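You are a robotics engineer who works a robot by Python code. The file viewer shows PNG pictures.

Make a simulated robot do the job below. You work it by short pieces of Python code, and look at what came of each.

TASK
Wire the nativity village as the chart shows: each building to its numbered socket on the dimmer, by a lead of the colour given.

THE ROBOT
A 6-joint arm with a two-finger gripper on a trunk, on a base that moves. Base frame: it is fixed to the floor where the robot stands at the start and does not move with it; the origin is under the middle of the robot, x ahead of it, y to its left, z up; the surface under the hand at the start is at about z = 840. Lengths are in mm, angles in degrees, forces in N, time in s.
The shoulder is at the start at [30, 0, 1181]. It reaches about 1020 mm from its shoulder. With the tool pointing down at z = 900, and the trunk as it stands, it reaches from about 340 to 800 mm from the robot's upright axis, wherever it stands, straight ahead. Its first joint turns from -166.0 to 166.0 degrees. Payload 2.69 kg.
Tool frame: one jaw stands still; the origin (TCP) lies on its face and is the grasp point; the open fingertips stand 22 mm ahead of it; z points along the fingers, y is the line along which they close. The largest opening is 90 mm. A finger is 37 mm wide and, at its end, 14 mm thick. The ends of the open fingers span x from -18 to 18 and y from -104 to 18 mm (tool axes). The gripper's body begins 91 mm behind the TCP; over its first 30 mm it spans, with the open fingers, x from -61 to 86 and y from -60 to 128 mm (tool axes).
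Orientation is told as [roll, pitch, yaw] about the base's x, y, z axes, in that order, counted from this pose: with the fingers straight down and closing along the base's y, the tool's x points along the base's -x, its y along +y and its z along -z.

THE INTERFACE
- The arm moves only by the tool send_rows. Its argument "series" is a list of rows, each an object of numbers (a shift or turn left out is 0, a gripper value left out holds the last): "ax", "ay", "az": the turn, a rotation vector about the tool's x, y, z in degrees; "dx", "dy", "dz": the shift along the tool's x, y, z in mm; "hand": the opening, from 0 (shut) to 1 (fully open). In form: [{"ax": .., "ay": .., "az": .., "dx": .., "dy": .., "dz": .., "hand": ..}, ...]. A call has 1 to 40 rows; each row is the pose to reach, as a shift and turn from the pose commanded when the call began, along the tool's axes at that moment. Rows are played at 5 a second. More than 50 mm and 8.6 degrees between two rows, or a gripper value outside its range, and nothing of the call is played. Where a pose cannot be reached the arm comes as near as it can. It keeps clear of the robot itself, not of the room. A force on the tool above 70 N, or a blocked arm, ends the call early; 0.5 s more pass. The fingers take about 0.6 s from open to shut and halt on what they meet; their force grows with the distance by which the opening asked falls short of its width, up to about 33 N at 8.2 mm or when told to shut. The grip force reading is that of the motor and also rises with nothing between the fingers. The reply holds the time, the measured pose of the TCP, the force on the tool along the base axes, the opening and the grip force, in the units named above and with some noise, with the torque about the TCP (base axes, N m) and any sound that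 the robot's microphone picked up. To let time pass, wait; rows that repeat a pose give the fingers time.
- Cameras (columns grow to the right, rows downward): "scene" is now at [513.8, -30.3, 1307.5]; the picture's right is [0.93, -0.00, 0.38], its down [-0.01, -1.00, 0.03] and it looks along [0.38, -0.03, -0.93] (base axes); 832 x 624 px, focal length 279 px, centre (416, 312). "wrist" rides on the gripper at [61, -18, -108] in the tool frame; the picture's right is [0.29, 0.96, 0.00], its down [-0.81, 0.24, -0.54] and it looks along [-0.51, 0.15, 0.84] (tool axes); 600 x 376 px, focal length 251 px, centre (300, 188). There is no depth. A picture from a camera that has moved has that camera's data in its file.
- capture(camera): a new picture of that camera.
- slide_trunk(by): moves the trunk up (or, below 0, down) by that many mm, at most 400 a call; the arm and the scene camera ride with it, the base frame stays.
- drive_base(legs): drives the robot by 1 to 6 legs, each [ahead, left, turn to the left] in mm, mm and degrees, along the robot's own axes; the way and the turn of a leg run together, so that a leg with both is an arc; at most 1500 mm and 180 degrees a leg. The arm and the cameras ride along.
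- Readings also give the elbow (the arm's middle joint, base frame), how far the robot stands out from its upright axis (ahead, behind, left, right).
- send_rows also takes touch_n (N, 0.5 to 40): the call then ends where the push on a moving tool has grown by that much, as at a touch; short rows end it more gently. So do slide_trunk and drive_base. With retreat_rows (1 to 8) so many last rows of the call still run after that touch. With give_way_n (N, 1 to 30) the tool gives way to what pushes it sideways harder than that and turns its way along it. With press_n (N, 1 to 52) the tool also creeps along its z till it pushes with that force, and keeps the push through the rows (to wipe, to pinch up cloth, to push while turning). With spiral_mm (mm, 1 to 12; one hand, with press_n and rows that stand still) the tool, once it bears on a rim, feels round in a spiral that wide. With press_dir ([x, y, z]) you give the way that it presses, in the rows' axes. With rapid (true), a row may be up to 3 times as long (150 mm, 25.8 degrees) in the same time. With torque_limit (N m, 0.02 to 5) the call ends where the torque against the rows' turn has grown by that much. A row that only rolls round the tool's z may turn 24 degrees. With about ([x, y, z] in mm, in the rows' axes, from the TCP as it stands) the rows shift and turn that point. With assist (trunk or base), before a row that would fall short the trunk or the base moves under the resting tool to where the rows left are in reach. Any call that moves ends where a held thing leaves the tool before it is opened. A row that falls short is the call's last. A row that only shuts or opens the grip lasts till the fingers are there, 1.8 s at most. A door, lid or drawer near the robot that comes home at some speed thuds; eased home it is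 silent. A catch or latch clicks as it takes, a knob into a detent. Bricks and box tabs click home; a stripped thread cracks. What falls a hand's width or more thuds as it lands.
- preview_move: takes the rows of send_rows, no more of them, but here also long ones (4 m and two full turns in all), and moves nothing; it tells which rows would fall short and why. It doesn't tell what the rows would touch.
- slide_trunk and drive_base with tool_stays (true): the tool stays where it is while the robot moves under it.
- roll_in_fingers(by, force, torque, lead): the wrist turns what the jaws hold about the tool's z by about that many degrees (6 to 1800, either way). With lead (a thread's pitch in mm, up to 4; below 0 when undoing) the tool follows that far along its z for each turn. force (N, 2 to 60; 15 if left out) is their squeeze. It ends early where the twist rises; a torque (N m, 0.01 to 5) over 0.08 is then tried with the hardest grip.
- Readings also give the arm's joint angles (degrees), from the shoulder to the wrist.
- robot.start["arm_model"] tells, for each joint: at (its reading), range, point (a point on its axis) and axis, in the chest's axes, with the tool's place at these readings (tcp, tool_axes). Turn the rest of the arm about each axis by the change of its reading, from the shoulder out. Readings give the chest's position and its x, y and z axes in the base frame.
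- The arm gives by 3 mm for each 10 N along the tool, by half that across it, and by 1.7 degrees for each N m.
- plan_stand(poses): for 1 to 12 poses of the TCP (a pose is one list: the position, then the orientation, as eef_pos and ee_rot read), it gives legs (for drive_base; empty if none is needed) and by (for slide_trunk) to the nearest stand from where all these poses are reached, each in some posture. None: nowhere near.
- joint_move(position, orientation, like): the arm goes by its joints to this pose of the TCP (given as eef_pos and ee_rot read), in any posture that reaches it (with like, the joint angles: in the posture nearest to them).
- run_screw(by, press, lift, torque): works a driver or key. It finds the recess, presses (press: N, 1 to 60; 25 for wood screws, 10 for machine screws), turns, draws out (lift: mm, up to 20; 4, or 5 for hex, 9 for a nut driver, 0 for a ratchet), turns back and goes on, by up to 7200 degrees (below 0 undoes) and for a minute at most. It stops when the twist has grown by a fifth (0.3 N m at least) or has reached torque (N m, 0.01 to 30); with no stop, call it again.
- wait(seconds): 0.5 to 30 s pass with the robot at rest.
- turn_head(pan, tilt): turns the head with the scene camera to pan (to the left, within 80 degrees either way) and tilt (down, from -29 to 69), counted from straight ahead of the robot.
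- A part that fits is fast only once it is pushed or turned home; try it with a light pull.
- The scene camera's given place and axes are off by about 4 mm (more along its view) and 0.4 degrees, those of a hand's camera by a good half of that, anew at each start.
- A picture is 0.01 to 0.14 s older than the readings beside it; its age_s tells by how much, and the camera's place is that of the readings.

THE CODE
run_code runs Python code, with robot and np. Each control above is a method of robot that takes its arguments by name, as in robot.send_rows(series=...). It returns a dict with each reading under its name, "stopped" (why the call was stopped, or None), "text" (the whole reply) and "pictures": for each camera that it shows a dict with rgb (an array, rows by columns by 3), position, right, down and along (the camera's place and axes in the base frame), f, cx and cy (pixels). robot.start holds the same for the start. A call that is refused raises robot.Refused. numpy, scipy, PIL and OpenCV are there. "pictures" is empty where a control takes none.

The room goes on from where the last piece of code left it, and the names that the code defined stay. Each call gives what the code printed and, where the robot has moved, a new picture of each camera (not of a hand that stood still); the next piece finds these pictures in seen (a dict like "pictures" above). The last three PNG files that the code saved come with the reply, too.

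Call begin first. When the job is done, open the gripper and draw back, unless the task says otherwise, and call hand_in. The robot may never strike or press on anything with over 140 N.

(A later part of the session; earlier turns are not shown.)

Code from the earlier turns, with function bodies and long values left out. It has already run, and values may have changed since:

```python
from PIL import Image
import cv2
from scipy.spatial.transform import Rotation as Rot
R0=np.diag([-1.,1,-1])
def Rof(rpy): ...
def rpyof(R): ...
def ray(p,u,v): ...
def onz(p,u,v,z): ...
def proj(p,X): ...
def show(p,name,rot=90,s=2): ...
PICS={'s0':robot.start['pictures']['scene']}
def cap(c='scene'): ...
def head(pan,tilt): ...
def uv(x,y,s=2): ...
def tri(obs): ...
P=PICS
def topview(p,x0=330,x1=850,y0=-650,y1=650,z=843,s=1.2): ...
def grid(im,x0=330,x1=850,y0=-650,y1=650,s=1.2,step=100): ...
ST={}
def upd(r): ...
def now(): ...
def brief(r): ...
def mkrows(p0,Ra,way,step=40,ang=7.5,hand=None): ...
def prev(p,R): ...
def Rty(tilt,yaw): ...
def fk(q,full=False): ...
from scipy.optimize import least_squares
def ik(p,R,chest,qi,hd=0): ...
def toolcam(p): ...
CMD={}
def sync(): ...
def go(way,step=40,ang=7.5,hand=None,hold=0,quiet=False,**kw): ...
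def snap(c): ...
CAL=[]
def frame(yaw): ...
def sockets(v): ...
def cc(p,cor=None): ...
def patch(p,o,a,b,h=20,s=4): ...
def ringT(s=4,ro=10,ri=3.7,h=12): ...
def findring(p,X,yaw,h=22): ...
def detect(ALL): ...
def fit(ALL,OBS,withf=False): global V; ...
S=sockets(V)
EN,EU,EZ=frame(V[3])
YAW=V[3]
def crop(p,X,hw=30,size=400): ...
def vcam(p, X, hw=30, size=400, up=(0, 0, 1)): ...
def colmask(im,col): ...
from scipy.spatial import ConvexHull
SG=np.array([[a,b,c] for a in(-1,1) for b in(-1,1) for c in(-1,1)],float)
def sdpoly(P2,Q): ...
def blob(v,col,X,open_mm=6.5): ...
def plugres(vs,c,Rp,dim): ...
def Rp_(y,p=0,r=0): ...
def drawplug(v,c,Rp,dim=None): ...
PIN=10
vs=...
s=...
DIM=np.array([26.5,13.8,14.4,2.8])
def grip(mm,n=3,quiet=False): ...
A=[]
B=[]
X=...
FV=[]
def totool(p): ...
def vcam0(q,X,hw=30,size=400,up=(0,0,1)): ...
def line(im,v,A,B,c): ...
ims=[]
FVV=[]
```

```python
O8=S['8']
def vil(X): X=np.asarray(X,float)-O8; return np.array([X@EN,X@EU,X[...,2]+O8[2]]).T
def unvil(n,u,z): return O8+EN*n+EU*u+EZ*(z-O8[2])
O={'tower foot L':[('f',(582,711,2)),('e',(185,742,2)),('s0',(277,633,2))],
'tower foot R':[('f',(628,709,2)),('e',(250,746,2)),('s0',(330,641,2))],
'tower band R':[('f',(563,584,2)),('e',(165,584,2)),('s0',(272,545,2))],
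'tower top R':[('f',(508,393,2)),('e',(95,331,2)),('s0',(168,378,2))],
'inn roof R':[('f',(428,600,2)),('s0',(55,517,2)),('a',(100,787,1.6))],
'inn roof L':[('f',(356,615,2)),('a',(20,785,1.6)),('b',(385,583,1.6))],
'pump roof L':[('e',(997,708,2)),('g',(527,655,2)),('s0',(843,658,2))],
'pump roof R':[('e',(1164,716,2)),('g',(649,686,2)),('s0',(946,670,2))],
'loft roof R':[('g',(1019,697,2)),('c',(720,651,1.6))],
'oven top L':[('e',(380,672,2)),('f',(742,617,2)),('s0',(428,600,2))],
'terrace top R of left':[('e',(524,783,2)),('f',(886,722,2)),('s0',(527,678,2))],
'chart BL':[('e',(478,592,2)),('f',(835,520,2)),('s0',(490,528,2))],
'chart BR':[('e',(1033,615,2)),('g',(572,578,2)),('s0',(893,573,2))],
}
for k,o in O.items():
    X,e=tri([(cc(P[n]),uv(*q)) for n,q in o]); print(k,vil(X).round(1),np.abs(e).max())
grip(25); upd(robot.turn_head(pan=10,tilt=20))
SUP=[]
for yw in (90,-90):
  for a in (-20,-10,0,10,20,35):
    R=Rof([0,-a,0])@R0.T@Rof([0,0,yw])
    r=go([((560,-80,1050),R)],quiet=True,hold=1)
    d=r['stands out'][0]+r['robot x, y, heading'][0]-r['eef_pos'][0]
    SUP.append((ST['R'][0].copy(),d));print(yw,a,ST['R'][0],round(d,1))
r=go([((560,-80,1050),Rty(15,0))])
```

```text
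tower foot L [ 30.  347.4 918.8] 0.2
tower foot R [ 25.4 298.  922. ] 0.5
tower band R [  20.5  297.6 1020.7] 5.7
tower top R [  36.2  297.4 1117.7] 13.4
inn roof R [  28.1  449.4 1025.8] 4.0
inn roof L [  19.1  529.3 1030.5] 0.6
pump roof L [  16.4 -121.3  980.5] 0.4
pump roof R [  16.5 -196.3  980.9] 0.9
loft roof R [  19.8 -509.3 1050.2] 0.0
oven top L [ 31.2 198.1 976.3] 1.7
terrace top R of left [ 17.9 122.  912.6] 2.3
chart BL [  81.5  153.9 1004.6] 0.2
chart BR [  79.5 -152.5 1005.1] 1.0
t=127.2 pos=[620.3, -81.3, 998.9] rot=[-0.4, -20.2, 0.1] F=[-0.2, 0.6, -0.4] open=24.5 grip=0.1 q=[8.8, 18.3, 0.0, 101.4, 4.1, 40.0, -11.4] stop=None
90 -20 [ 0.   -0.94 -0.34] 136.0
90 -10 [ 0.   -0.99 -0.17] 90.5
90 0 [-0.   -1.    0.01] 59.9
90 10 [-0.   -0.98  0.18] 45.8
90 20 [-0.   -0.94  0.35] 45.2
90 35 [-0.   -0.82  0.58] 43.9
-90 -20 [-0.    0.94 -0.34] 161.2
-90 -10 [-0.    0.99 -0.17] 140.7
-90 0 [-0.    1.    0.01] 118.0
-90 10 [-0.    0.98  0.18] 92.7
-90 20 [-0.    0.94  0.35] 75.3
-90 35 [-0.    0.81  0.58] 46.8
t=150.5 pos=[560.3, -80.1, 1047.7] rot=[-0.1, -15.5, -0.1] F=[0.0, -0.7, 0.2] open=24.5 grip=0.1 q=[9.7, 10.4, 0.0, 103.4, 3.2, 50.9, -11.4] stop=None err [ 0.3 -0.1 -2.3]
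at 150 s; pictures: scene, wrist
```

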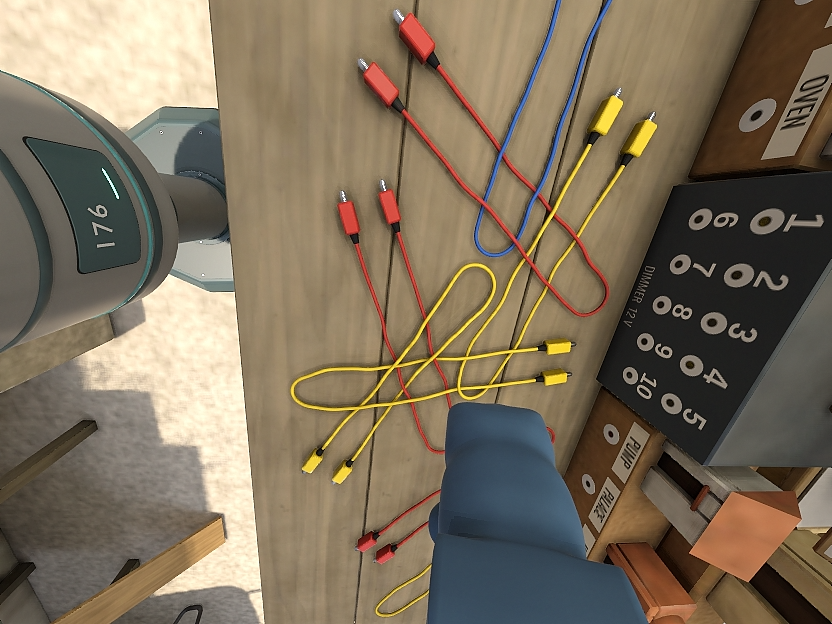

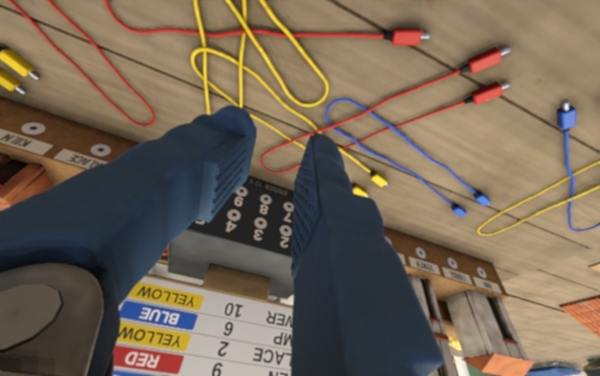

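```python
def settle(p,R,tol=.35,n=4,atol=.25):
    p=np.array(p,float)
    for i in range(n):
        now(); e=p-ST['p']; a=Rot.from_matrix(R@ST['R'].T).as_rotvec()
        if np.abs(e).max()<tol and np.degrees(np.linalg.norm(a))<atol*2: break
        go([(CMD['p']+e,Rot.from_rotvec(a).as_matrix()@CMD['R'])],hold=1,quiet=True)
    else: now()
    return ST['p']-p
grip(20)
for t in (15,10,20):
    R=Rty(t,0)
    go([((480,170,900),R),((480,170,872),R)],hold=2)
    print(settle((480,170,870),R))
    z=[]
    for k in range(9):
        go([(CMD['p']-[0,0,1],CMD['R'])],hold=1,quiet=True); r=now(); z.append((r['eef_pos'][2],r['force'][2]))
        if r['force'][2]>3: break
    print(t,z)
    go([((480,170,890),R)],quiet=True)
```

```text
t=151.4 pos=[560.3, -80.5, 1047.5] rot=[-0.1, -15.4, 0.0] F=[0.3, 0.7, 0.5] open=19.9 grip=0.1 q=[9.7, 10.4, 0.0, 103.3, 3.2, 51.0, -11.5] stop=None
t=154.5 pos=[480.7, 170.0, 871.2] rot=[-0.1, -15.4, 0.0] F=[0.5, -0.3, 0.1] open=19.9 grip=0.1 q=[-23.7, 17.9, 0.0, 124.7, -15.5, 24.0, 37.0] stop=None err [ 0.7  0.  -0.8]
[ 1.5  1.  -0.6]
15 [(869.1, -0.1), (866.5, -0.3), (866.9, -0.7), (866.1, -0.1), (865.9, 1.6), (865.9, 7.8)]
t=166.8 pos=[477.7, 169.0, 868.0] rot=[-0.4, -10.4, 0.3] F=[-0.1, 0.5, 0.3] open=19.9 grip=0.0 q=[-22.9, 19.4, 0.0, 121.7, -8.8, 29.7, 30.1] stop=None err [-2.3 -1.  -4. ]
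[-0.1 -0.6  0.1]
10 [(869.7, -0.1), (867.2, 0.4), (867.2, 0.0), (865.6, 0.2), (864.2, -0.4), (864.2, 0.0), (863.9, 3.1)]
t=180.8 pos=[482.5, 167.5, 870.3] rot=[-0.1, -20.3, 0.1] F=[0.2, 0.0, 0.4] open=19.9 grip=0.1 q=[-24.5, 16.9, 0.0, 128.0, -27.5, 18.4, 49.4] stop=None err [ 2.5 -2.5 -1.7]
[-0.9 -0.4  0.5]
20 [(869.6, 0.4), (868.4, -0.8), (868.2, 0.1), (866.0, -0.5), (865.6, 2.8), (865.6, 5.7)]
at 192 s; pictures: scene, wrist
```

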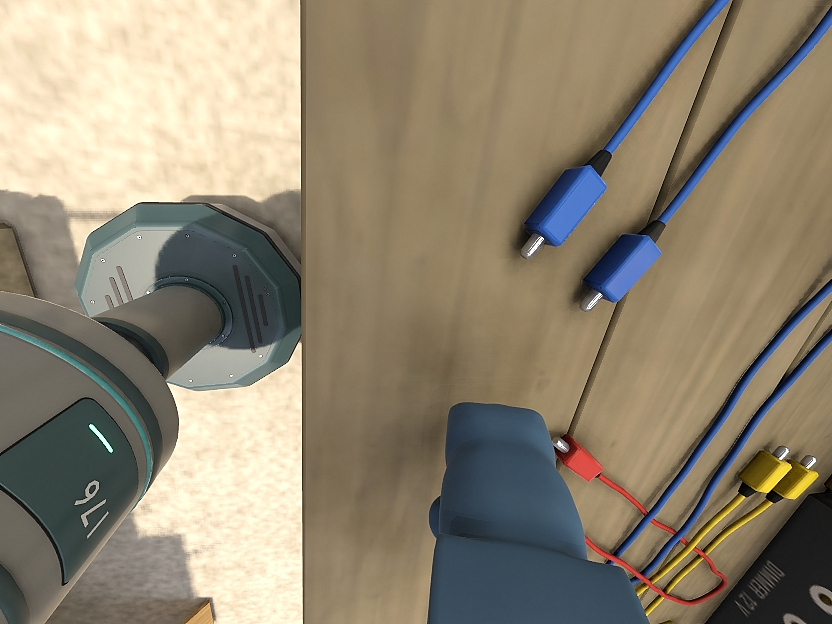

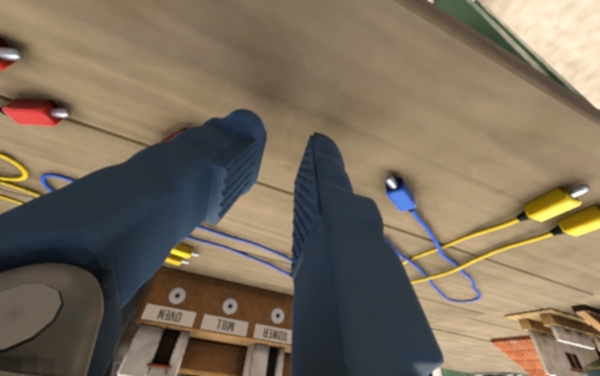

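```python
go([((500,0,1020),Rty(10,0))])
def base(): return np.array(ST['r']['robot x, y, heading'],float)
def drive(u,n=-710,**kw):
    b=base();T=unvil(n,u,0);d=T[:2]-b[:2];a=np.radians(b[2])
    dh=YAW-b[2];legs=[]
    if abs(dh)>1.5: legs.append([0,0,float(dh)]);a=np.radians(YAW)
    legs.append([float(d[0]*np.cos(a)+d[1]*np.sin(a)),float(-d[0]*np.sin(a)+d[1]*np.cos(a)),0])
    r=upd(robot.drive_base(legs=legs,**kw));sync();print('base',r['robot x, y, heading'],vil(np.r_[base()[:2],0]).round(0),brief(r));return r
drive(-200)
def fitplug(pics,col,X,yaw,free=False,R0_=None,img=True,iters=2,hw=32):
    X=np.array(X,float);Rb=Rp_(yaw) if R0_ is None else R0_
    for it in range(iters):
        vs=[]
        for p in pics:
            q=p if p.get('done') else cc(p)
            if (X-q['position'])@q['along']<10: continue
            c=proj(q,X)
            if not(0<c[0]<q['rgb'].shape[1] and 0<c[1]<q['rgb'].shape[0]): continue
            v=vcam0(q,X,hw,320,up=p.get('up',(0,0,1.)));v['C']=blob(v,col,X)
            if v['C'] is not None and len(v['C'])>8: vs.append(v)
        if free:
            f=lambda x:np.r_[plugres(vs,X+x[:3],Rb@Rot.from_rotvec(np.radians(x[3:6])).as_matrix(),DIM),x[3:6]*.03,x[:3]*.03];x0=np.zeros(6)
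        else:
            f=lambda x:np.r_[plugres(vs,X+x[:3],Rb@Rp_(x[3]),DIM),(X[2]+x[2]-847.4)*3];x0=np.zeros(4)
        s=least_squares(f,x0,loss='soft_l1',f_scale=.25,jac='3-point')
        X=X+s.x[:3];Rb=Rb@(Rot.from_rotvec(np.radians(s.x[3:6])).as_matrix() if free else Rp_(s.x[3]))
    ims=[drawplug(v,X,Rb) for v in vs]
    return X,Rb,float(np.median(np.abs(s.fun))),ims
def ypr(R): return Rot.from_matrix(R).as_euler('ZYX',degrees=True)
def savei(ims,name,n=5):
    ims=list(ims)
    if len(ims)>n: ims+=[ims[0]*0]*(-len(ims)%n)
    Image.fromarray(np.vstack([np.hstack(ims[i:i+n]) for i in range(0,len(ims),n)])).save(name)
def hd(pan,tilt):
    h=ST['r'].get('head pan, tilt',[99,99])
    if abs(h[0]-pan)>1 or abs(h[1]-tilt)>1: upd(robot.turn_head(pan=pan,tilt=tilt))
go([((590,-520,1060),Rty(0,YAW))],hold=2); hd(0,0); now()
p=snap('scene')
Image.fromarray(grid(topview(cc(p),330,850,-750,-100,847,1.6),330,850,-750,-100,1.6)).save('a.png')
```

```text
t=194.1 pos=[499.8, -0.1, 1020.3] rot=[0.1, -10.4, 0.4] F=[-1.1, 0.3, 0.7] open=19.9 grip=0.1 q=[0.2, 5.2, 0.0, 113.7, 0.3, 50.5, -0.8] stop=None err [-0.2 -0.1  0.3]
base [57.1, -198.7, -7.0] [-714. -205.    0.] t=196.6 pos=[555.3, -260.9, 1018.3] rot=[-0.4, -10.4, -7.2] F=[-0.7, -0.3, 0.0] open=19.9 grip=0.2 q=[-0.2, 5.3, 0.0, 113.7, -0.4, 50.5, 0.5] stop=None
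t=199.3 pos=[591.2, -516.4, 1060.6] rot=[0.2, -0.2, -7.2] F=[-0.3, 0.0, 0.6] open=19.9 grip=0.1 q=[25.2, 26.2, 0.0, 77.2, 0.2, 76.5, -25.2] stop=None err [1.2 3.6 0.6]
at 201 s; pictures: scene, wrist, a.png
```

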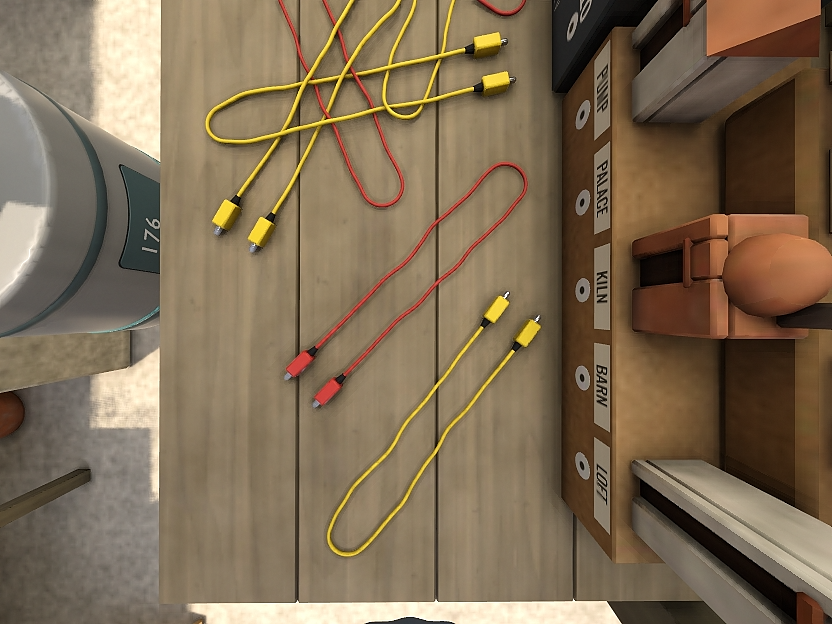

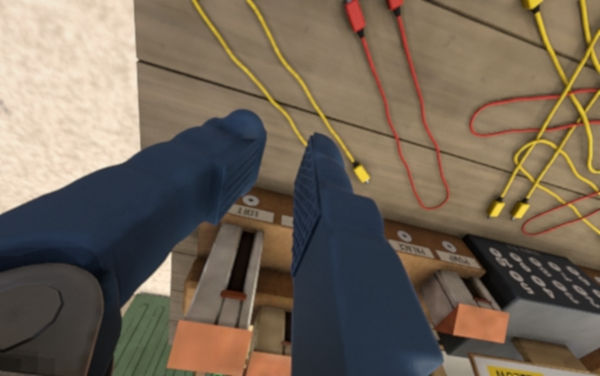

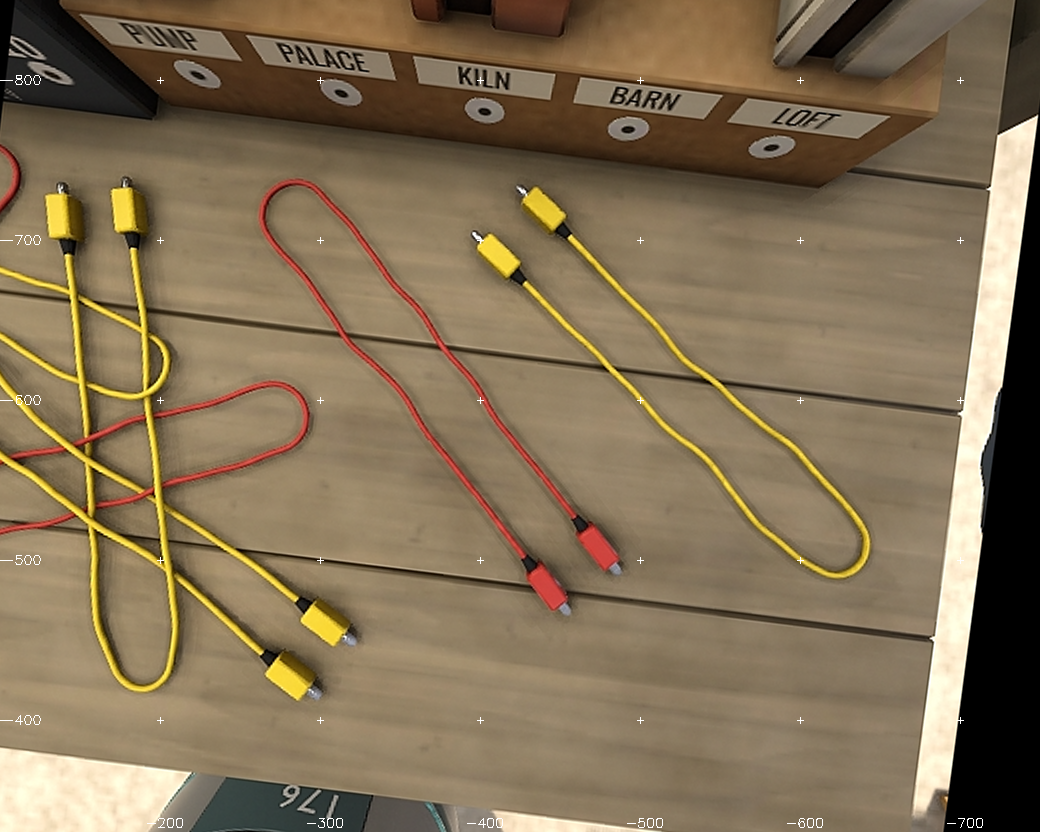

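```python
TH=15; FRONT=26.0; ZG=866.3
def gpose(c,yaw,th=None,gap=1.5,front=None):
    th=TH if th is None else th; front=FRONT if front is None else front
    f,l,_=frame(yaw);p=np.array(c,float)+f*(13.2-front)+l*(7+gap);p[2]=np.interp(th,[0,10,15,20],[862.6,864.4,866.2,866.4])
    return p,Rty(th,yaw)
X,Rb,e,ims=fitplug([p],'Y',(690,-412,847.4),44);print(X,ypr(Rb),e)
g,Rg=gpose(X,ypr(Rb)[0])
hd(-10,20)
f,l,_=frame(ypr(Rb)[0])
go([(g+[0,0,60]-f*25,Rg)],hold=2);now()
pp=[snap('scene'),snap('wrist')]
X,Rb,e,ims2=fitplug(pp,'Y',X,ypr(Rb)[0]);print(X,ypr(Rb),e)
savei(ims+ims2,'a.png')
```

```text
[ 689.53 -411.83  847.4 ] [46.44  0.    0.  ] 0.2843013658667042
t=204.4 pos=[659.0, -430.9, 927.9] rot=[0.0, -14.9, 46.4] F=[0.3, 0.4, -0.2] open=19.9 grip=0.1 q=[20.3, 32.3, 0.0, 89.4, 17.5, 55.2, -83.6] stop=None err [1.68 2.46 1.7 ]
[ 690.22 -412.28  845.79] [46.34  0.    0.  ] 0.3292437538043327
at 205 s; pictures: scene, wrist, a.png
```

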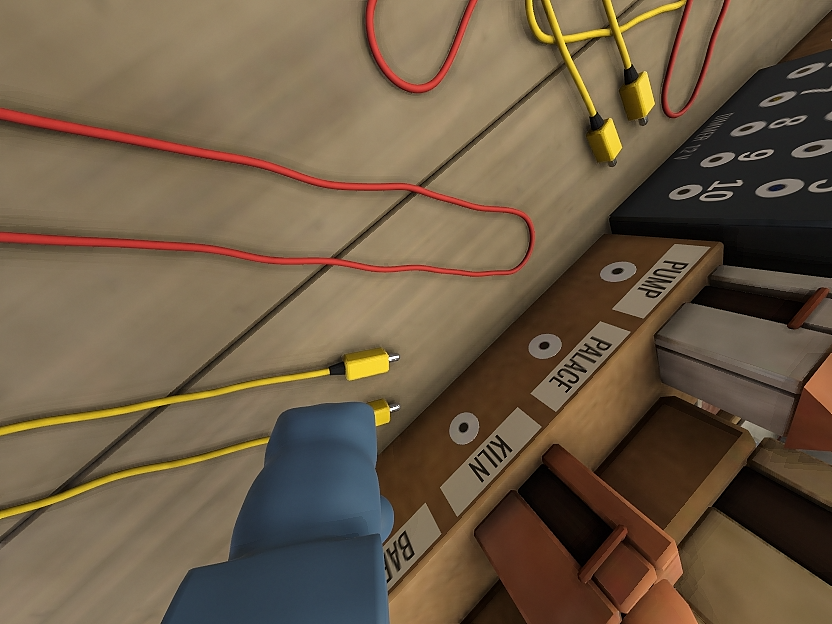

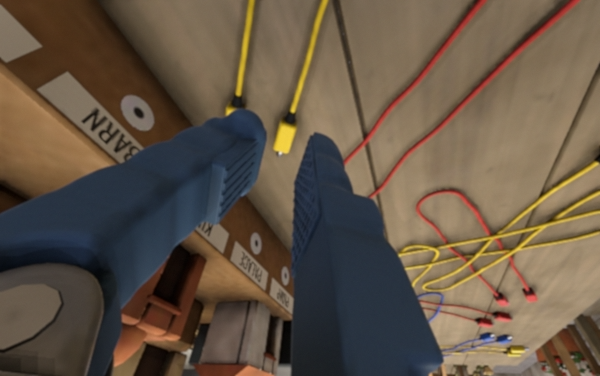

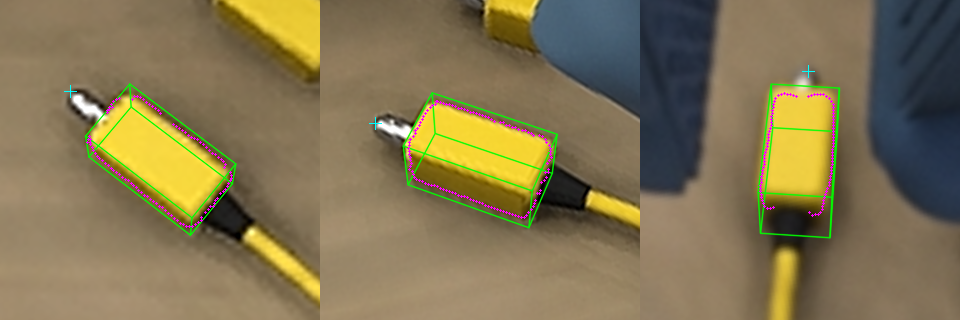

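```python
WCAL=[pp[1]]
X,Rb,e,ims=fitplug([p,pp[0]],'Y',X,ypr(Rb)[0],free=True);print(X,ypr(Rb),e)
X,Rb,e,ims=fitplug([p,pp[0]],'Y',X,ypr(Rb)[0]);print(X,ypr(Rb),e)
g,Rg=gpose(X,ypr(Rb)[0])
hd(0,25)
go([(g+[0,0,20],Rg)],hold=1); print(settle(g+[0,0,20],Rg,tol=.8,n=3))
go([(CMD['p']-[0,0,17],CMD['R'])],step=5,hold=1); now(); print(ST['p']-g,ST['r']['force'])
w=snap('wrist'); ims.append(vcam0(totool(w),(0,-8,15),32,320,up=(0,0,-1))['rgb']); savei(ims,'a.png')
```

```text
[ 689.52 -411.91  847.18] [46.44 -1.07 -5.79] 0.1543732137038316
[ 689.63 -411.91  847.03] [46.28  0.    0.  ] 0.28643592475025415
t=206.7 pos=[675.9, -415.8, 888.6] rot=[0.2, -14.8, 46.2] F=[0.0, -0.4, 0.7] open=19.9 grip=0.1 q=[18.1, 36.0, 0.0, 89.6, 18.2, 51.1, -82.7] stop=None err [ 1.26 -0.51  2.4 ]
[0.36 0.49 0.5 ]
t=211.5 pos=[673.8, -415.2, 868.5] rot=[-0.3, -14.9, 46.2] F=[-0.8, 0.0, -0.2] open=19.9 grip=0.1 q=[18.3, 37.0, 0.0, 91.3, 19.0, 48.1, -84.1] stop=None err [0.06 2.46 0.5 ]
[-0.94  0.19  2.6 ] [-0.2, -0.1, 0.8]
at 212 s; pictures: scene, wrist, a.png
```

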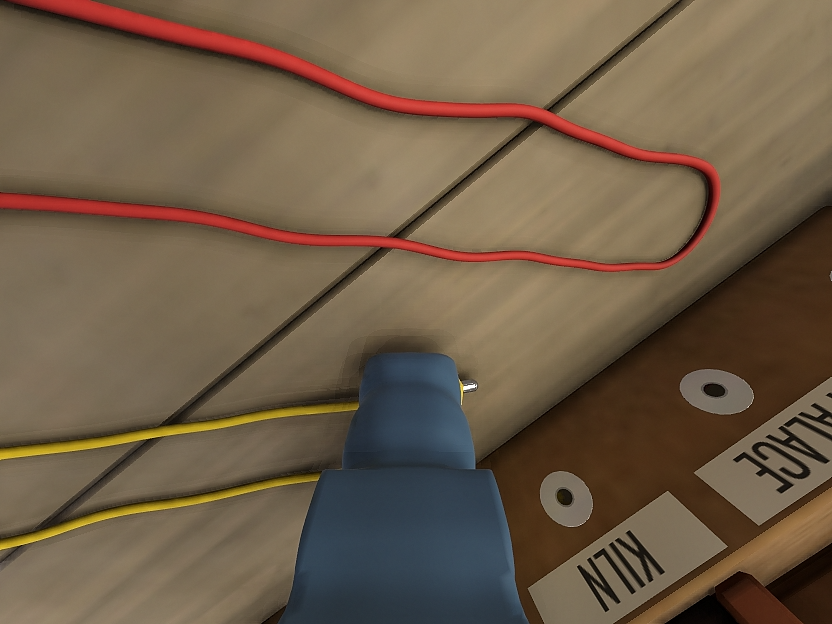

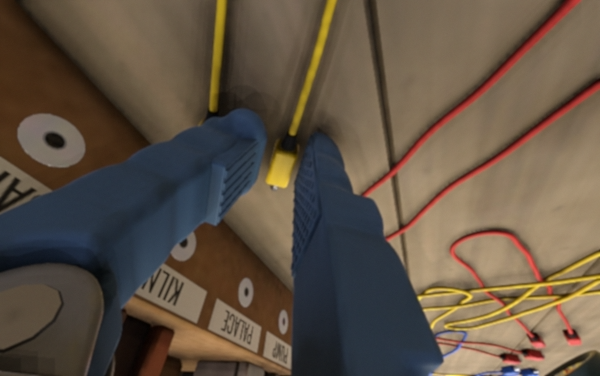

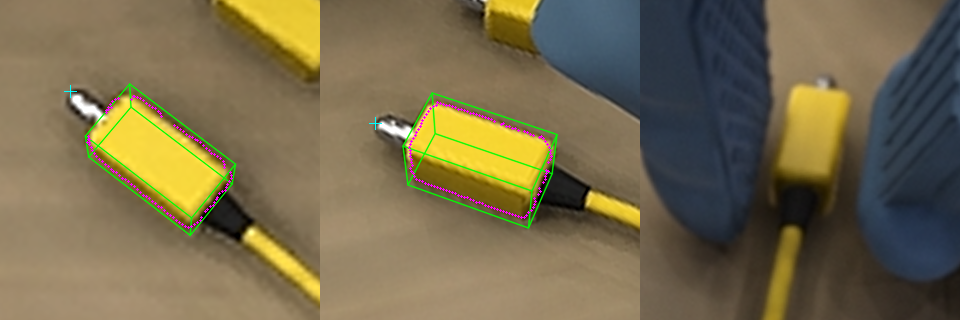

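```python
def lower_to(zg,n=8):
    for k in range(n):
        r=now();dz=ST['p'][2]-zg
        if dz<.35 or r['force'][2]>1.5: break
        go([(CMD['p']-[0,0,min(max(dz*.7,.6),2)],CMD['R'])],hold=1,quiet=True)
    return ST['p'][2],r['force']
print(lower_to(g[2]),ST['p']-g)
r=grip(0,4); print(now()['force'])
go([(CMD['p']+[0,0,40]-f*15,CMD['R'])],step=12,hold=2); r=now(); print(brief(r))
def inhand_pics(hs=((-32,42),(-12,10))):
    pp=[]
    for h in hs:
        hd(*h); pp.append(snap('scene'))
    pp.append(snap('wrist'))
    return pp
pp=inhand_pics(((-35,45),(-25,30),(-10,12),(25,35)))
savei([vcam0(totool(q),(-10,-7,20),30,400,up=(0,0,-1))['rgb'] for q in pp],'a.png',n=3)
```

```text
(np.float64(865.4), [0.3, -0.5, 0.2]) [-1.84 -0.21 -0.8 ]
t=215.6 pos=[673.2, -416.0, 866.7] rot=[-0.2, -14.9, 46.3] F=[-0.3, 0.4, 0.6] open=0.0 grip=25.3 q=[18.3, 37.3, 0.0, 91.2, 19.1, 48.0, -84.2] stop=None
[0.3, 0.2, -0.1]
t=217.5 pos=[663.2, -424.9, 905.7] rot=[-0.2, -14.9, 46.4] F=[-0.7, -0.2, -0.2] open=0.0 grip=25.7 q=[19.6, 33.8, 0.0, 90.5, 18.0, 52.3, -83.8] stop=None err [-0.21  3.63  0.43]
t=218.0 pos=[663.1, -425.3, 905.7] rot=[-0.2, -14.9, 46.3] F=[-0.5, 0.1, 0.5] open=0.0 grip=25.6 q=[19.6, 33.8, 0.0, 90.5, 18.0, 52.3, -83.8] stop=None
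at 223 s; pictures: scene, wrist, a.png
```

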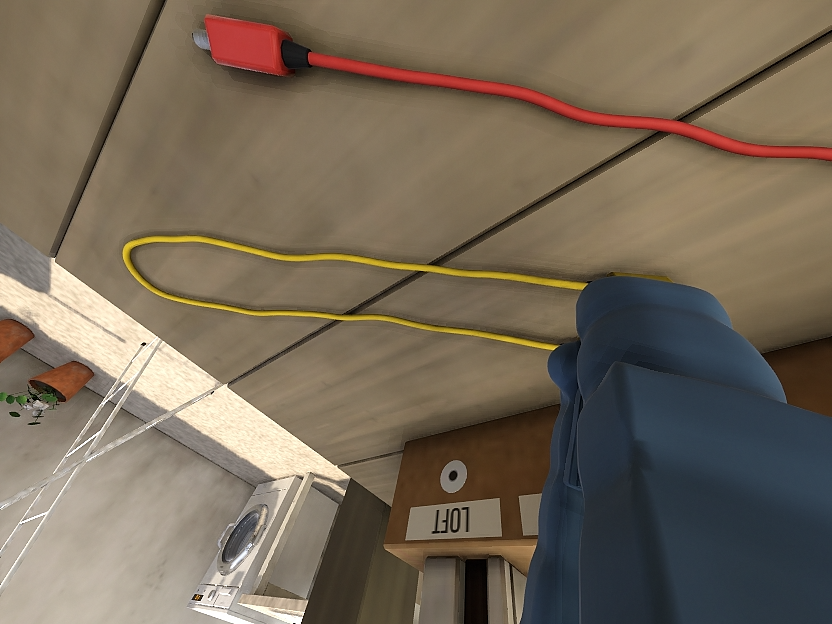

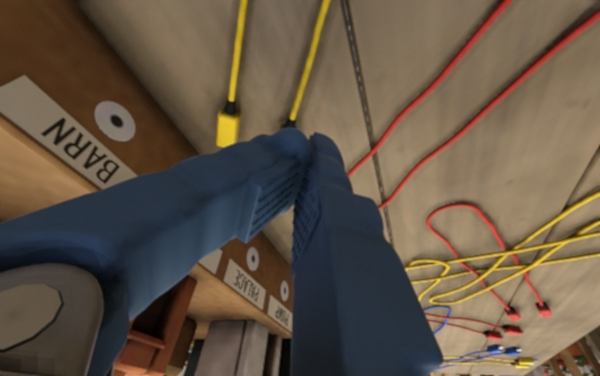

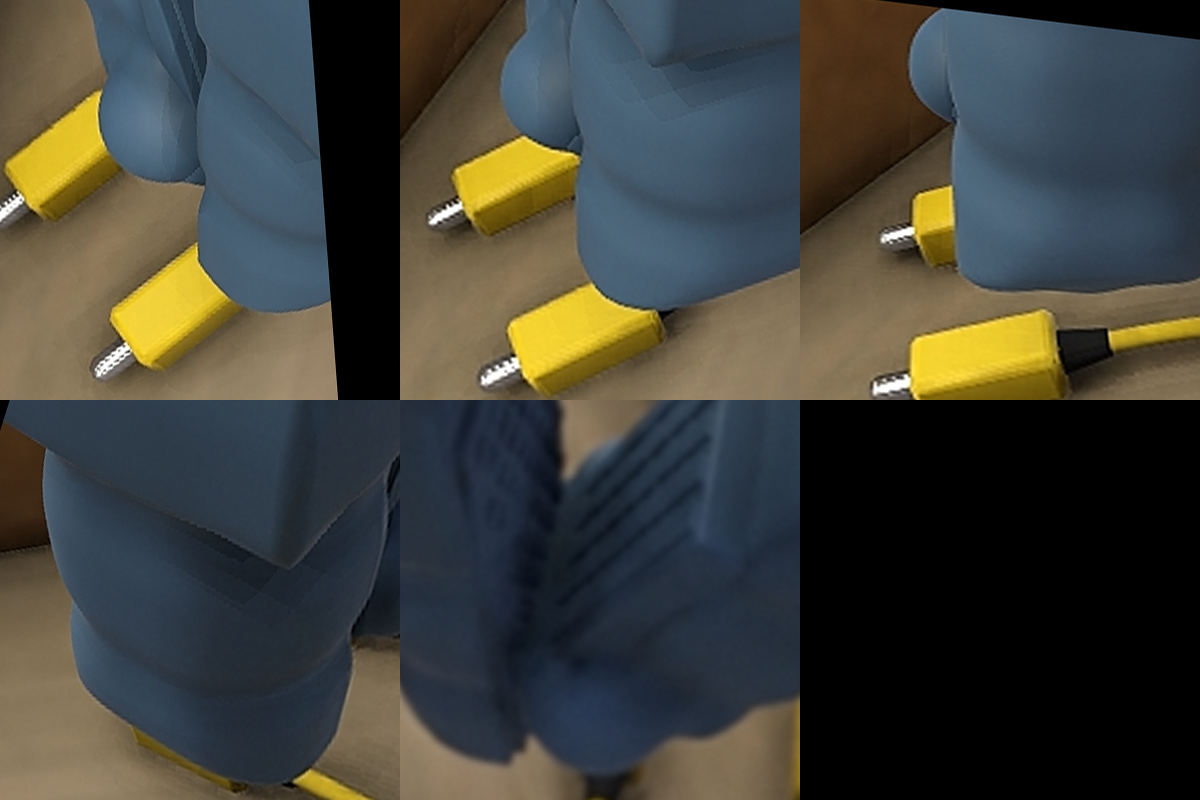

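```python
for nm,o in {'front':[(0,(60,177),58),(1,(59,172),56),(2,(76,150),49)],'rear':[(4,(385,148),47),(5,(392,180),56),(6,(345,320),76)]}.items():
    Xb,e=tri([(FVV[i],q) for i,q,_ in o]);print(nm,Xb,e,[round(r_*np.linalg.norm(Xb-FVV[i]['position'])/FVV[i]['f'],1) for i,_,r_ in o])
X2,Rb2,e,ims=fitplug([pp[0],pp[2]],'Y',X,ypr(Rb)[0],free=True);print(X2,ypr(Rb2),e)
# support of the tips along z, by the 'stands out' reading, tool level and pointing ahead
go([((600,-300,1050),Rty(15,YAW))])
```

```text
front [-15.59 -25.75   4.27] [array([-2.4,  2.9]), array([0.5, 1.4]), array([ 2.7, -3.6])] [np.float64(8.2), np.float64(8.0), np.float64(7.3)]
rear [ 15.25 -25.83   2.72] [array([-5.5, -1.2]), array([ 2.2, -3.8]), array([-3.6,  6.6])] [np.float64(6.8), np.float64(7.8), np.float64(9.7)]
[ 689.23 -411.39  847.81] [ 45.58   0.23 -11.14] 0.141174794237241
t=226.0 pos=[599.2, -299.2, 1055.4] rot=[-0.1, -15.0, -7.0] F=[0.4, 1.1, 0.2] open=0.0 grip=25.2 q=[4.1, 7.9, 0.0, 105.5, 1.4, 51.6, -5.0] stop=None err [-0.8  0.8  5.4]
at 226 s; pictures: scene, wrist
```

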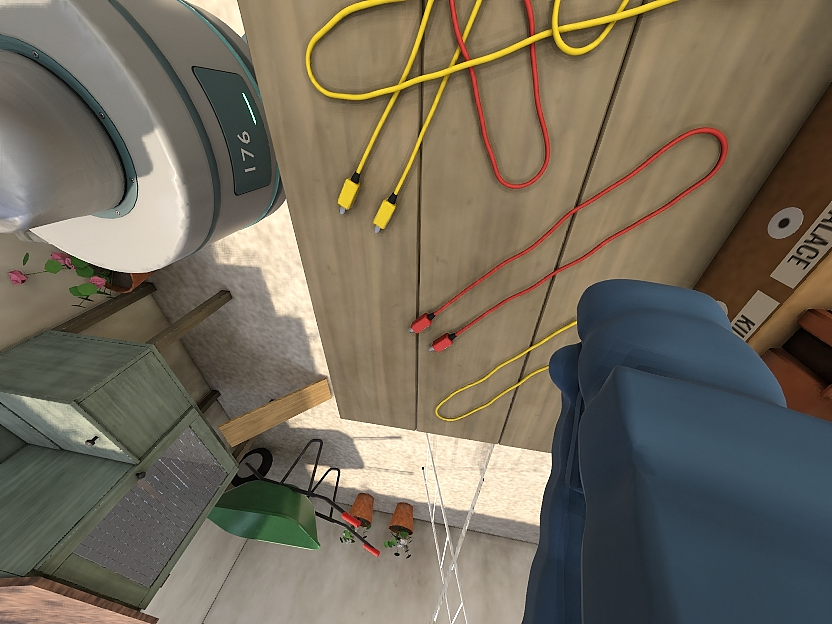

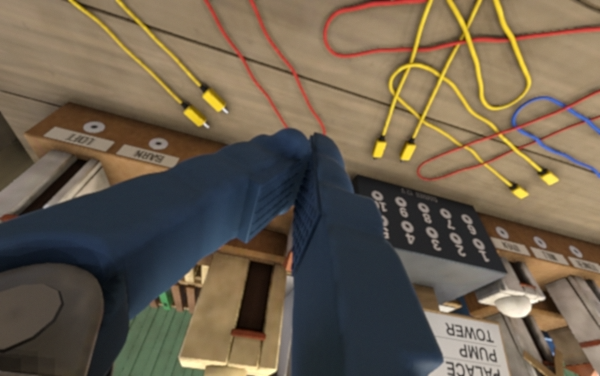

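```python
def Rg_(roll,th,yaw): return Rof([roll,-th,yaw])
def probe(xy,R,z0,depth=14):
    go([((*xy,z0+12),R),((*xy,z0),R)],quiet=True,hold=1)
    rows=mkrows(CMD['p'],CMD['R'],[(CMD['p']-[0,0,depth],CMD['R'])],step=.5)
    r=upd(robot.send_rows(series=rows,touch_n=2.0));sync();r2=now()
    out=(r2['eef_pos'][2],r2['force'][2],r2['torque'],r2['ee_rot'],r['stopped'] is not None)
    go([((*xy,z0+12),R)],quiet=True)
    return out
grip(14); hd(0,20)
go([((430,-520,920),Rg_(0,0,YAW))])
for ph,z0 in ((0,868),(10,867),(18,866),(24,867),(30,869),(40,873)):
    print(ph,probe((430,-520),Rg_(ph,0,YAW),z0))
```

```text
t=227.0 pos=[599.3, -299.4, 1055.2] rot=[-0.1, -14.9, -7.0] F=[0.2, 0.2, 0.5] open=14.1 grip=0.1 q=[4.2, 8.0, 0.0, 105.4, 1.4, 51.7, -5.0] stop=None
t=231.0 pos=[430.6, -518.3, 918.6] rot=[0.0, -0.2, -6.9] F=[0.7, 0.4, 0.1] open=14.1 grip=0.0 q=[36.0, 16.9, 0.0, 114.9, 0.2, 48.0, -36.3] stop=None err [ 0.6  1.7 -1.4]
0 (862.0, 0.7, [-0.04, 0.03, 0.0], [0.0, -0.2, -6.9], True)
10 (862.2, 1.6, [-0.01, -0.04, -0.02], [10.2, 0.3, -7.4], True)
18 (861.4, 1.2, [-0.02, -0.03, -0.02], [17.9, 0.0, -7.4], True)
24 (863.3, 1.5, [0.02, 0.04, 0.03], [23.9, -0.2, -6.9], True)
30 (864.5, 2.0, [-0.06, 0.0, -0.03], [29.9, 0.3, -7.3], True)
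40 (868.8, 2.6, [0.02, 0.0, -0.01], [40.4, 0.1, -7.2], True)
at 262 s; pictures: scene, wrist
```

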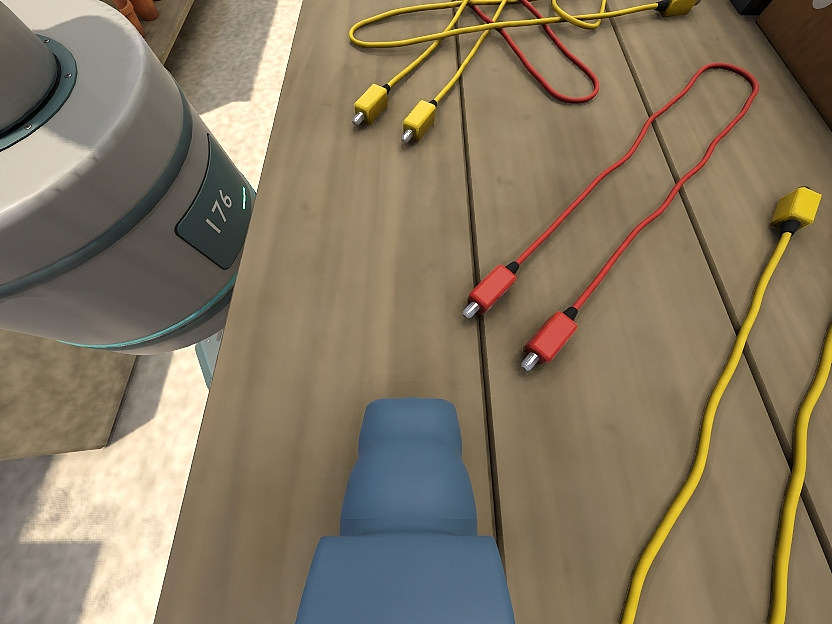

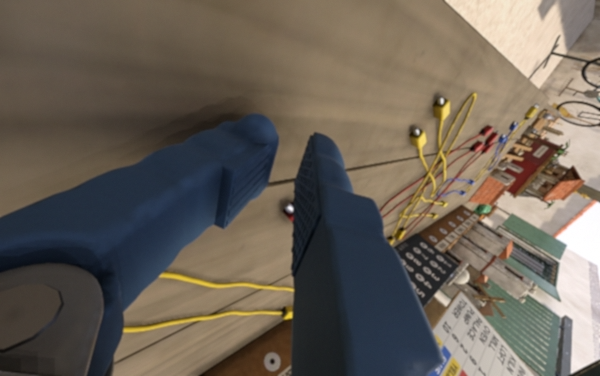

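```python
DIM=np.array([26.2,13.4,13.8,2.2]);ZP=847.0
def gpose(c,yaw,th=8,ph=19,front=27,lat=5.0):
    f,l,_=frame(yaw);p=np.array(c,float)+f*(13.1-front)+l*lat;p[2]=840.3+22.5+15*abs(np.sin(np.radians(th)))
    return p,Rg_(ph,th,yaw)
def chest(): return np.array(ST['r']['chest position'],float)
def qof(p,R,qi=None):
    q,e=ik(p,R,chest(),ST['r']['joint angles'] if qi is None else qi,base()[2]);return q.round(0),round(e,1)
def yawpath(p1,ph,th,y0,y1,n=None):
    n=n or max(1,int(abs(y1-y0)//60)+1);p0=CMD['p'].copy()
    return [(p0+(np.array(p1)-p0)*i/n,Rg_(ph,th,y0+(y1-y0)*i/n)) for i in range(1,n+1)]
X,Rb,e,ims=fitplug([p],'R',(483,-442,847.4),-142);print(X,ypr(Rb),e)
psi=ypr(Rb)[0];g,Rg=gpose(X,psi);f,l,_=frame(psi)
go([((450,-480,960),Rg_(19,8,YAW))]);grip(17)
print(qof(g,Rg,[30,20,0,100,0,50,100]))
go(yawpath(g+[0,0,70]-f*30,19,8,YAW,psi),hold=2);hd(-10,20);now()
pp=[snap('scene'),snap('wrist')];WCAL.append(pp[1])
X,Rb,e,ims2=fitplug([p,pp[0]],'R',X,psi);print(X,ypr(Rb),e)
savei(ims+ims2,'a.png')
```

```text
[ 484.22 -441.42  847.37] [-139.03    0.      0.  ] 0.22967877397785852
t=262.8 pos=[451.5, -480.4, 961.0] rot=[19.1, -8.2, -7.4] F=[0.1, -0.1, 0.0] open=14.2 grip=0.1 q=[40.6, 16.0, 0.0, 111.1, 22.4, 61.4, -54.2] stop=None err [ 1.5 -0.4  1. ]
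t=263.5 pos=[451.0, -479.3, 962.9] rot=[19.1, -8.1, -7.4] F=[0.1, -1.4, -0.6] open=16.9 grip=0.1 q=[40.5, 16.0, 0.0, 111.1, 22.4, 61.5, -54.0] stop=None
(array([ 15.,  19.,   0., 127., -38.,  26., 149.]), np.float64(0.0))
t=267.6 pos=[519.7, -416.0, 935.8] rot=[19.2, -8.0, -139.2] F=[-0.2, 0.2, -0.1] open=16.9 grip=0.1 q=[11.3, 12.2, 0.0, 121.6, -28.1, 36.5, 140.7] stop=None err [-0.95  0.41  0.91]
[ 484.23 -441.3   847.39] [-139.5    0.     0. ] 0.29222101411769796
at 269 s; pictures: scene, wrist, a.png
```

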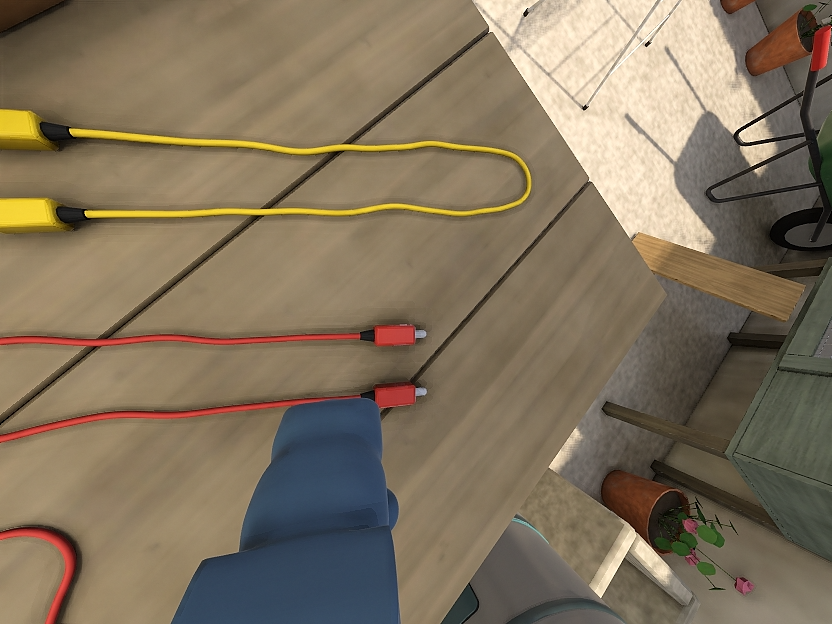

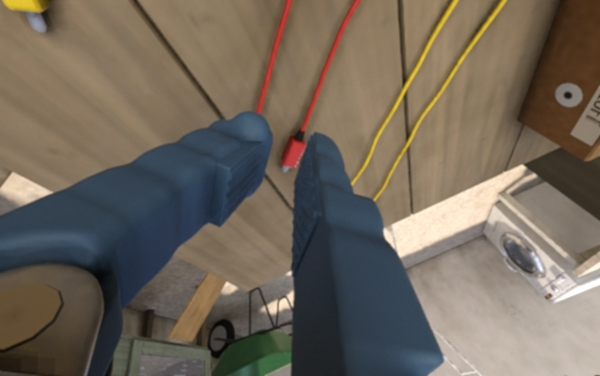

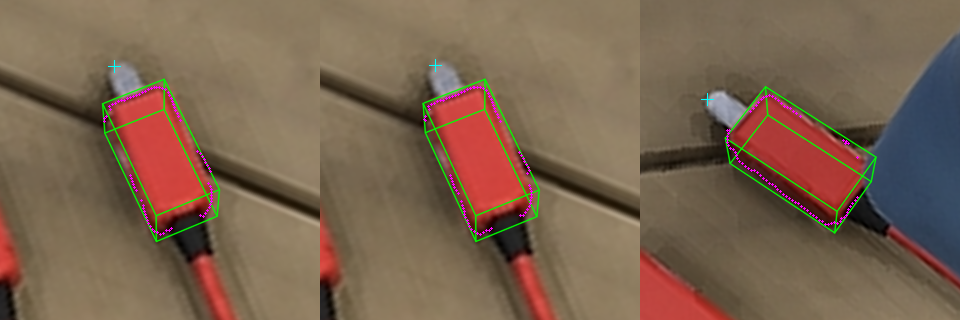

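```python
def touchdown(depth=12,tn=3.0,step=.6):
    rows=mkrows(CMD['p'],CMD['R'],[(CMD['p']-[0,0,depth],CMD['R'])],step=step)
    r=upd(robot.send_rows(series=rows,touch_n=tn));st=r['stopped'];r=now();sync();return st,r['eef_pos'],r['force']
def tv(p,X=(-8,-8,12),hw=32,size=360): 
    im=vcam0(totool(p),X,hw,size,up=(0,0,-1))['rgb'];return (255*(im/255.)**.75).astype('u1')
psi=ypr(Rb)[0];g,Rg=gpose(X,psi);f,l,_=frame(psi)
hd(-25,32)
go([(g+[0,0,18],Rg)],hold=1); print(settle(g+[0,0,18],Rg,tol=.7,n=3))
go([(CMD['p']-[0,0,10],CMD['R'])],step=5,hold=1,quiet=True)
print(touchdown(),ST['p']-g,(ST['p']-g)@l)
ims=[tv(snap('scene')),tv(snap('wrist'))]
r=grip(0,4);print(now()['force'])
ims+=[tv(snap('scene')),tv(snap('wrist'))]
go([(CMD['p']+[0,0,30],CMD['R'])],step=10,hold=2);now()
ims+=[tv(snap('scene')),tv(snap('wrist'))]
savei(ims[0::2]+ims[1::2],'a.png',3)
```

```text
t=271.5 pos=[498.1, -436.3, 884.5] rot=[19.2, -8.0, -139.4] F=[0.3, 0.5, 0.5] open=16.9 grip=0.0 q=[15.0, 16.1, 0.0, 126.4, -34.8, 27.9, 145.6] stop=None err [ 0.06 -0.23  1.61]
[1.16 1.67 0.91]
("stopped in row 17: the force on the tool changed by as much as was asked; the commanded pose now lies on the row's line, as far along as the tool got", [499.1, -434.9, 864.1], [0.0, -1.0, 0.9]) [ 1.06  1.17 -0.79] -0.2042821985538379
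t=281.6 pos=[498.6, -435.2, 863.9] rot=[18.7, -8.0, -139.6] F=[-0.3, 0.2, -0.1] open=10.4 grip=33.2 q=[14.8, 18.4, 0.0, 127.0, -37.5, 25.8, 149.1] stop=None
[0.2, -0.1, 0.5]
t=283.2 pos=[501.6, -433.8, 894.4] rot=[18.7, -8.0, -139.6] F=[-0.9, 0.0, -0.5] open=10.4 grip=33.1 q=[14.6, 15.1, 0.0, 125.5, -32.2, 29.9, 143.3] stop=None err [2.5 1.1 0.3]
at 284 s; pictures: scene, wrist, a.png
```

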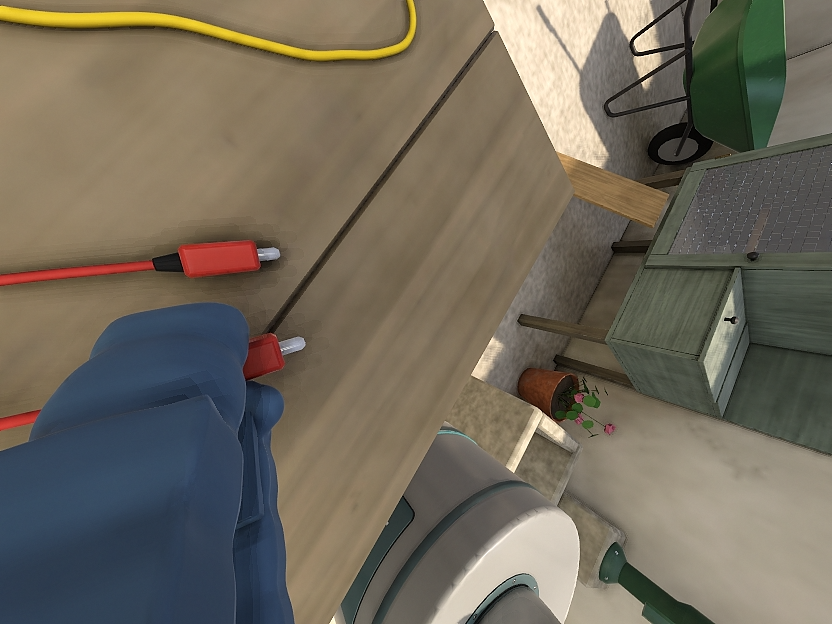

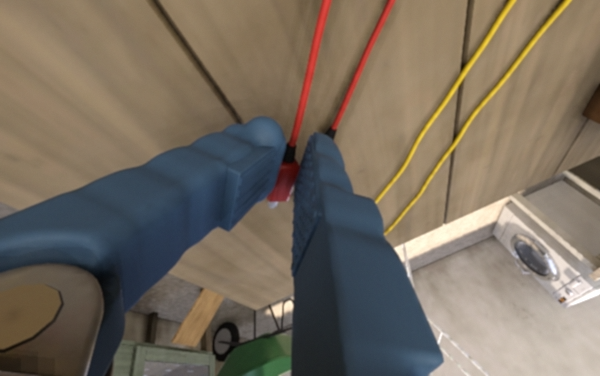

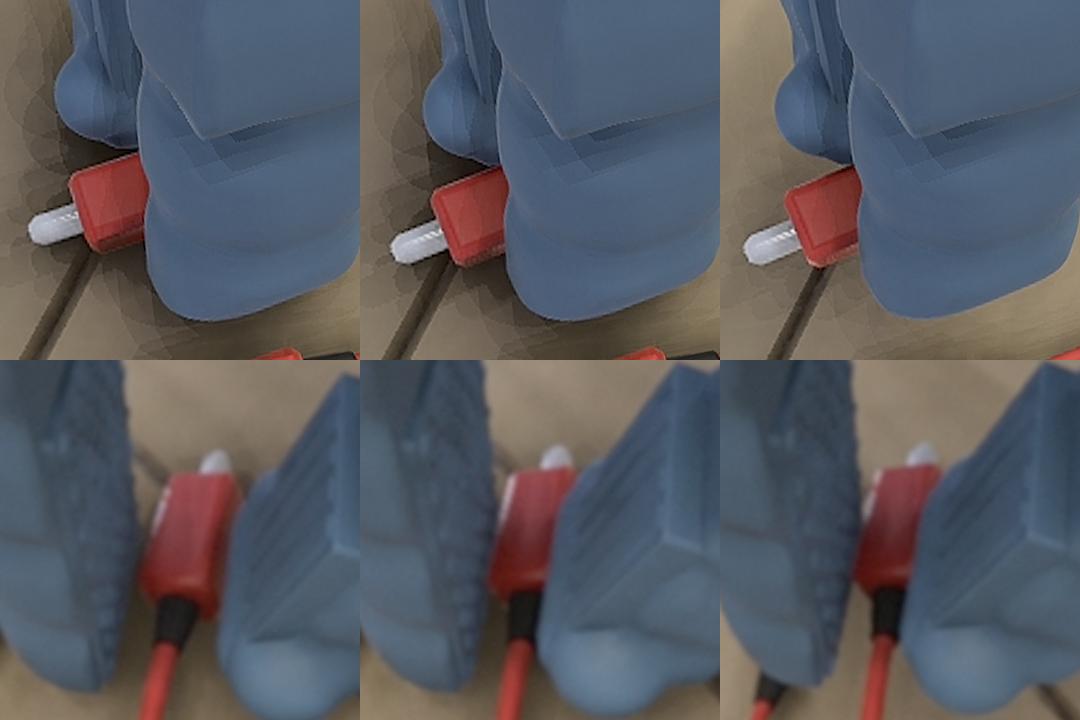

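```python
def astool(p):
    q=totool(p);q['done']=True;q['up']=(0,0,-1.);return q
def nominal_inhand(c,psi): return ST['R'].T@(c-ST['p']),ST['R'].T@Rp_(psi)
Rn=Rg.T@Rp_(psi);cn=Rg.T@(X-g)+[0,2,-.5]
print('nominal',cn,Rn[:,0])
go([(CMD['p']+[0,0,30],CMD['R'])],step=10,hold=2);now()
pp=inhand_pics(((-35,45),(-25,30),(-12,12),(12,12),(30,42)))
c1,R1,e,ims=fitplug([astool(q) for q in pp[:3]],'R',cn,0,free=True,R0_=Rn,hw=28)
print(c1,R1[:,0],'rel',ypr(Rn.T@R1),e,'tip',c1+R1[:,0]*23.1,ST['r']['opening'])
ims=[drawplug(vcam0(astool(q),c1,28,360,up=(0,0,-1.)),c1,R1) for q in pp]
savei(ims,'a.png',3)
```

```text
nominal [-11.33  -9.    16.08] [-0.99 -0.05  0.13]
t=284.8 pos=[502.0, -435.9, 923.6] rot=[18.7, -8.0, -139.6] F=[-0.2, -0.6, -0.7] open=10.4 grip=33.0 q=[14.9, 12.1, 0.0, 123.8, -28.4, 33.9, 138.6] stop=None err [ 2.9 -1.  -0.5]
[-14.75  -8.28  15.38] [-0.98 -0.08  0.17] rel [-0.96  2.52 -7.27] 0.10273391672167831 tip [-37.46 -10.02  19.24] 10.4
at 291 s; pictures: scene, wrist, a.png
```

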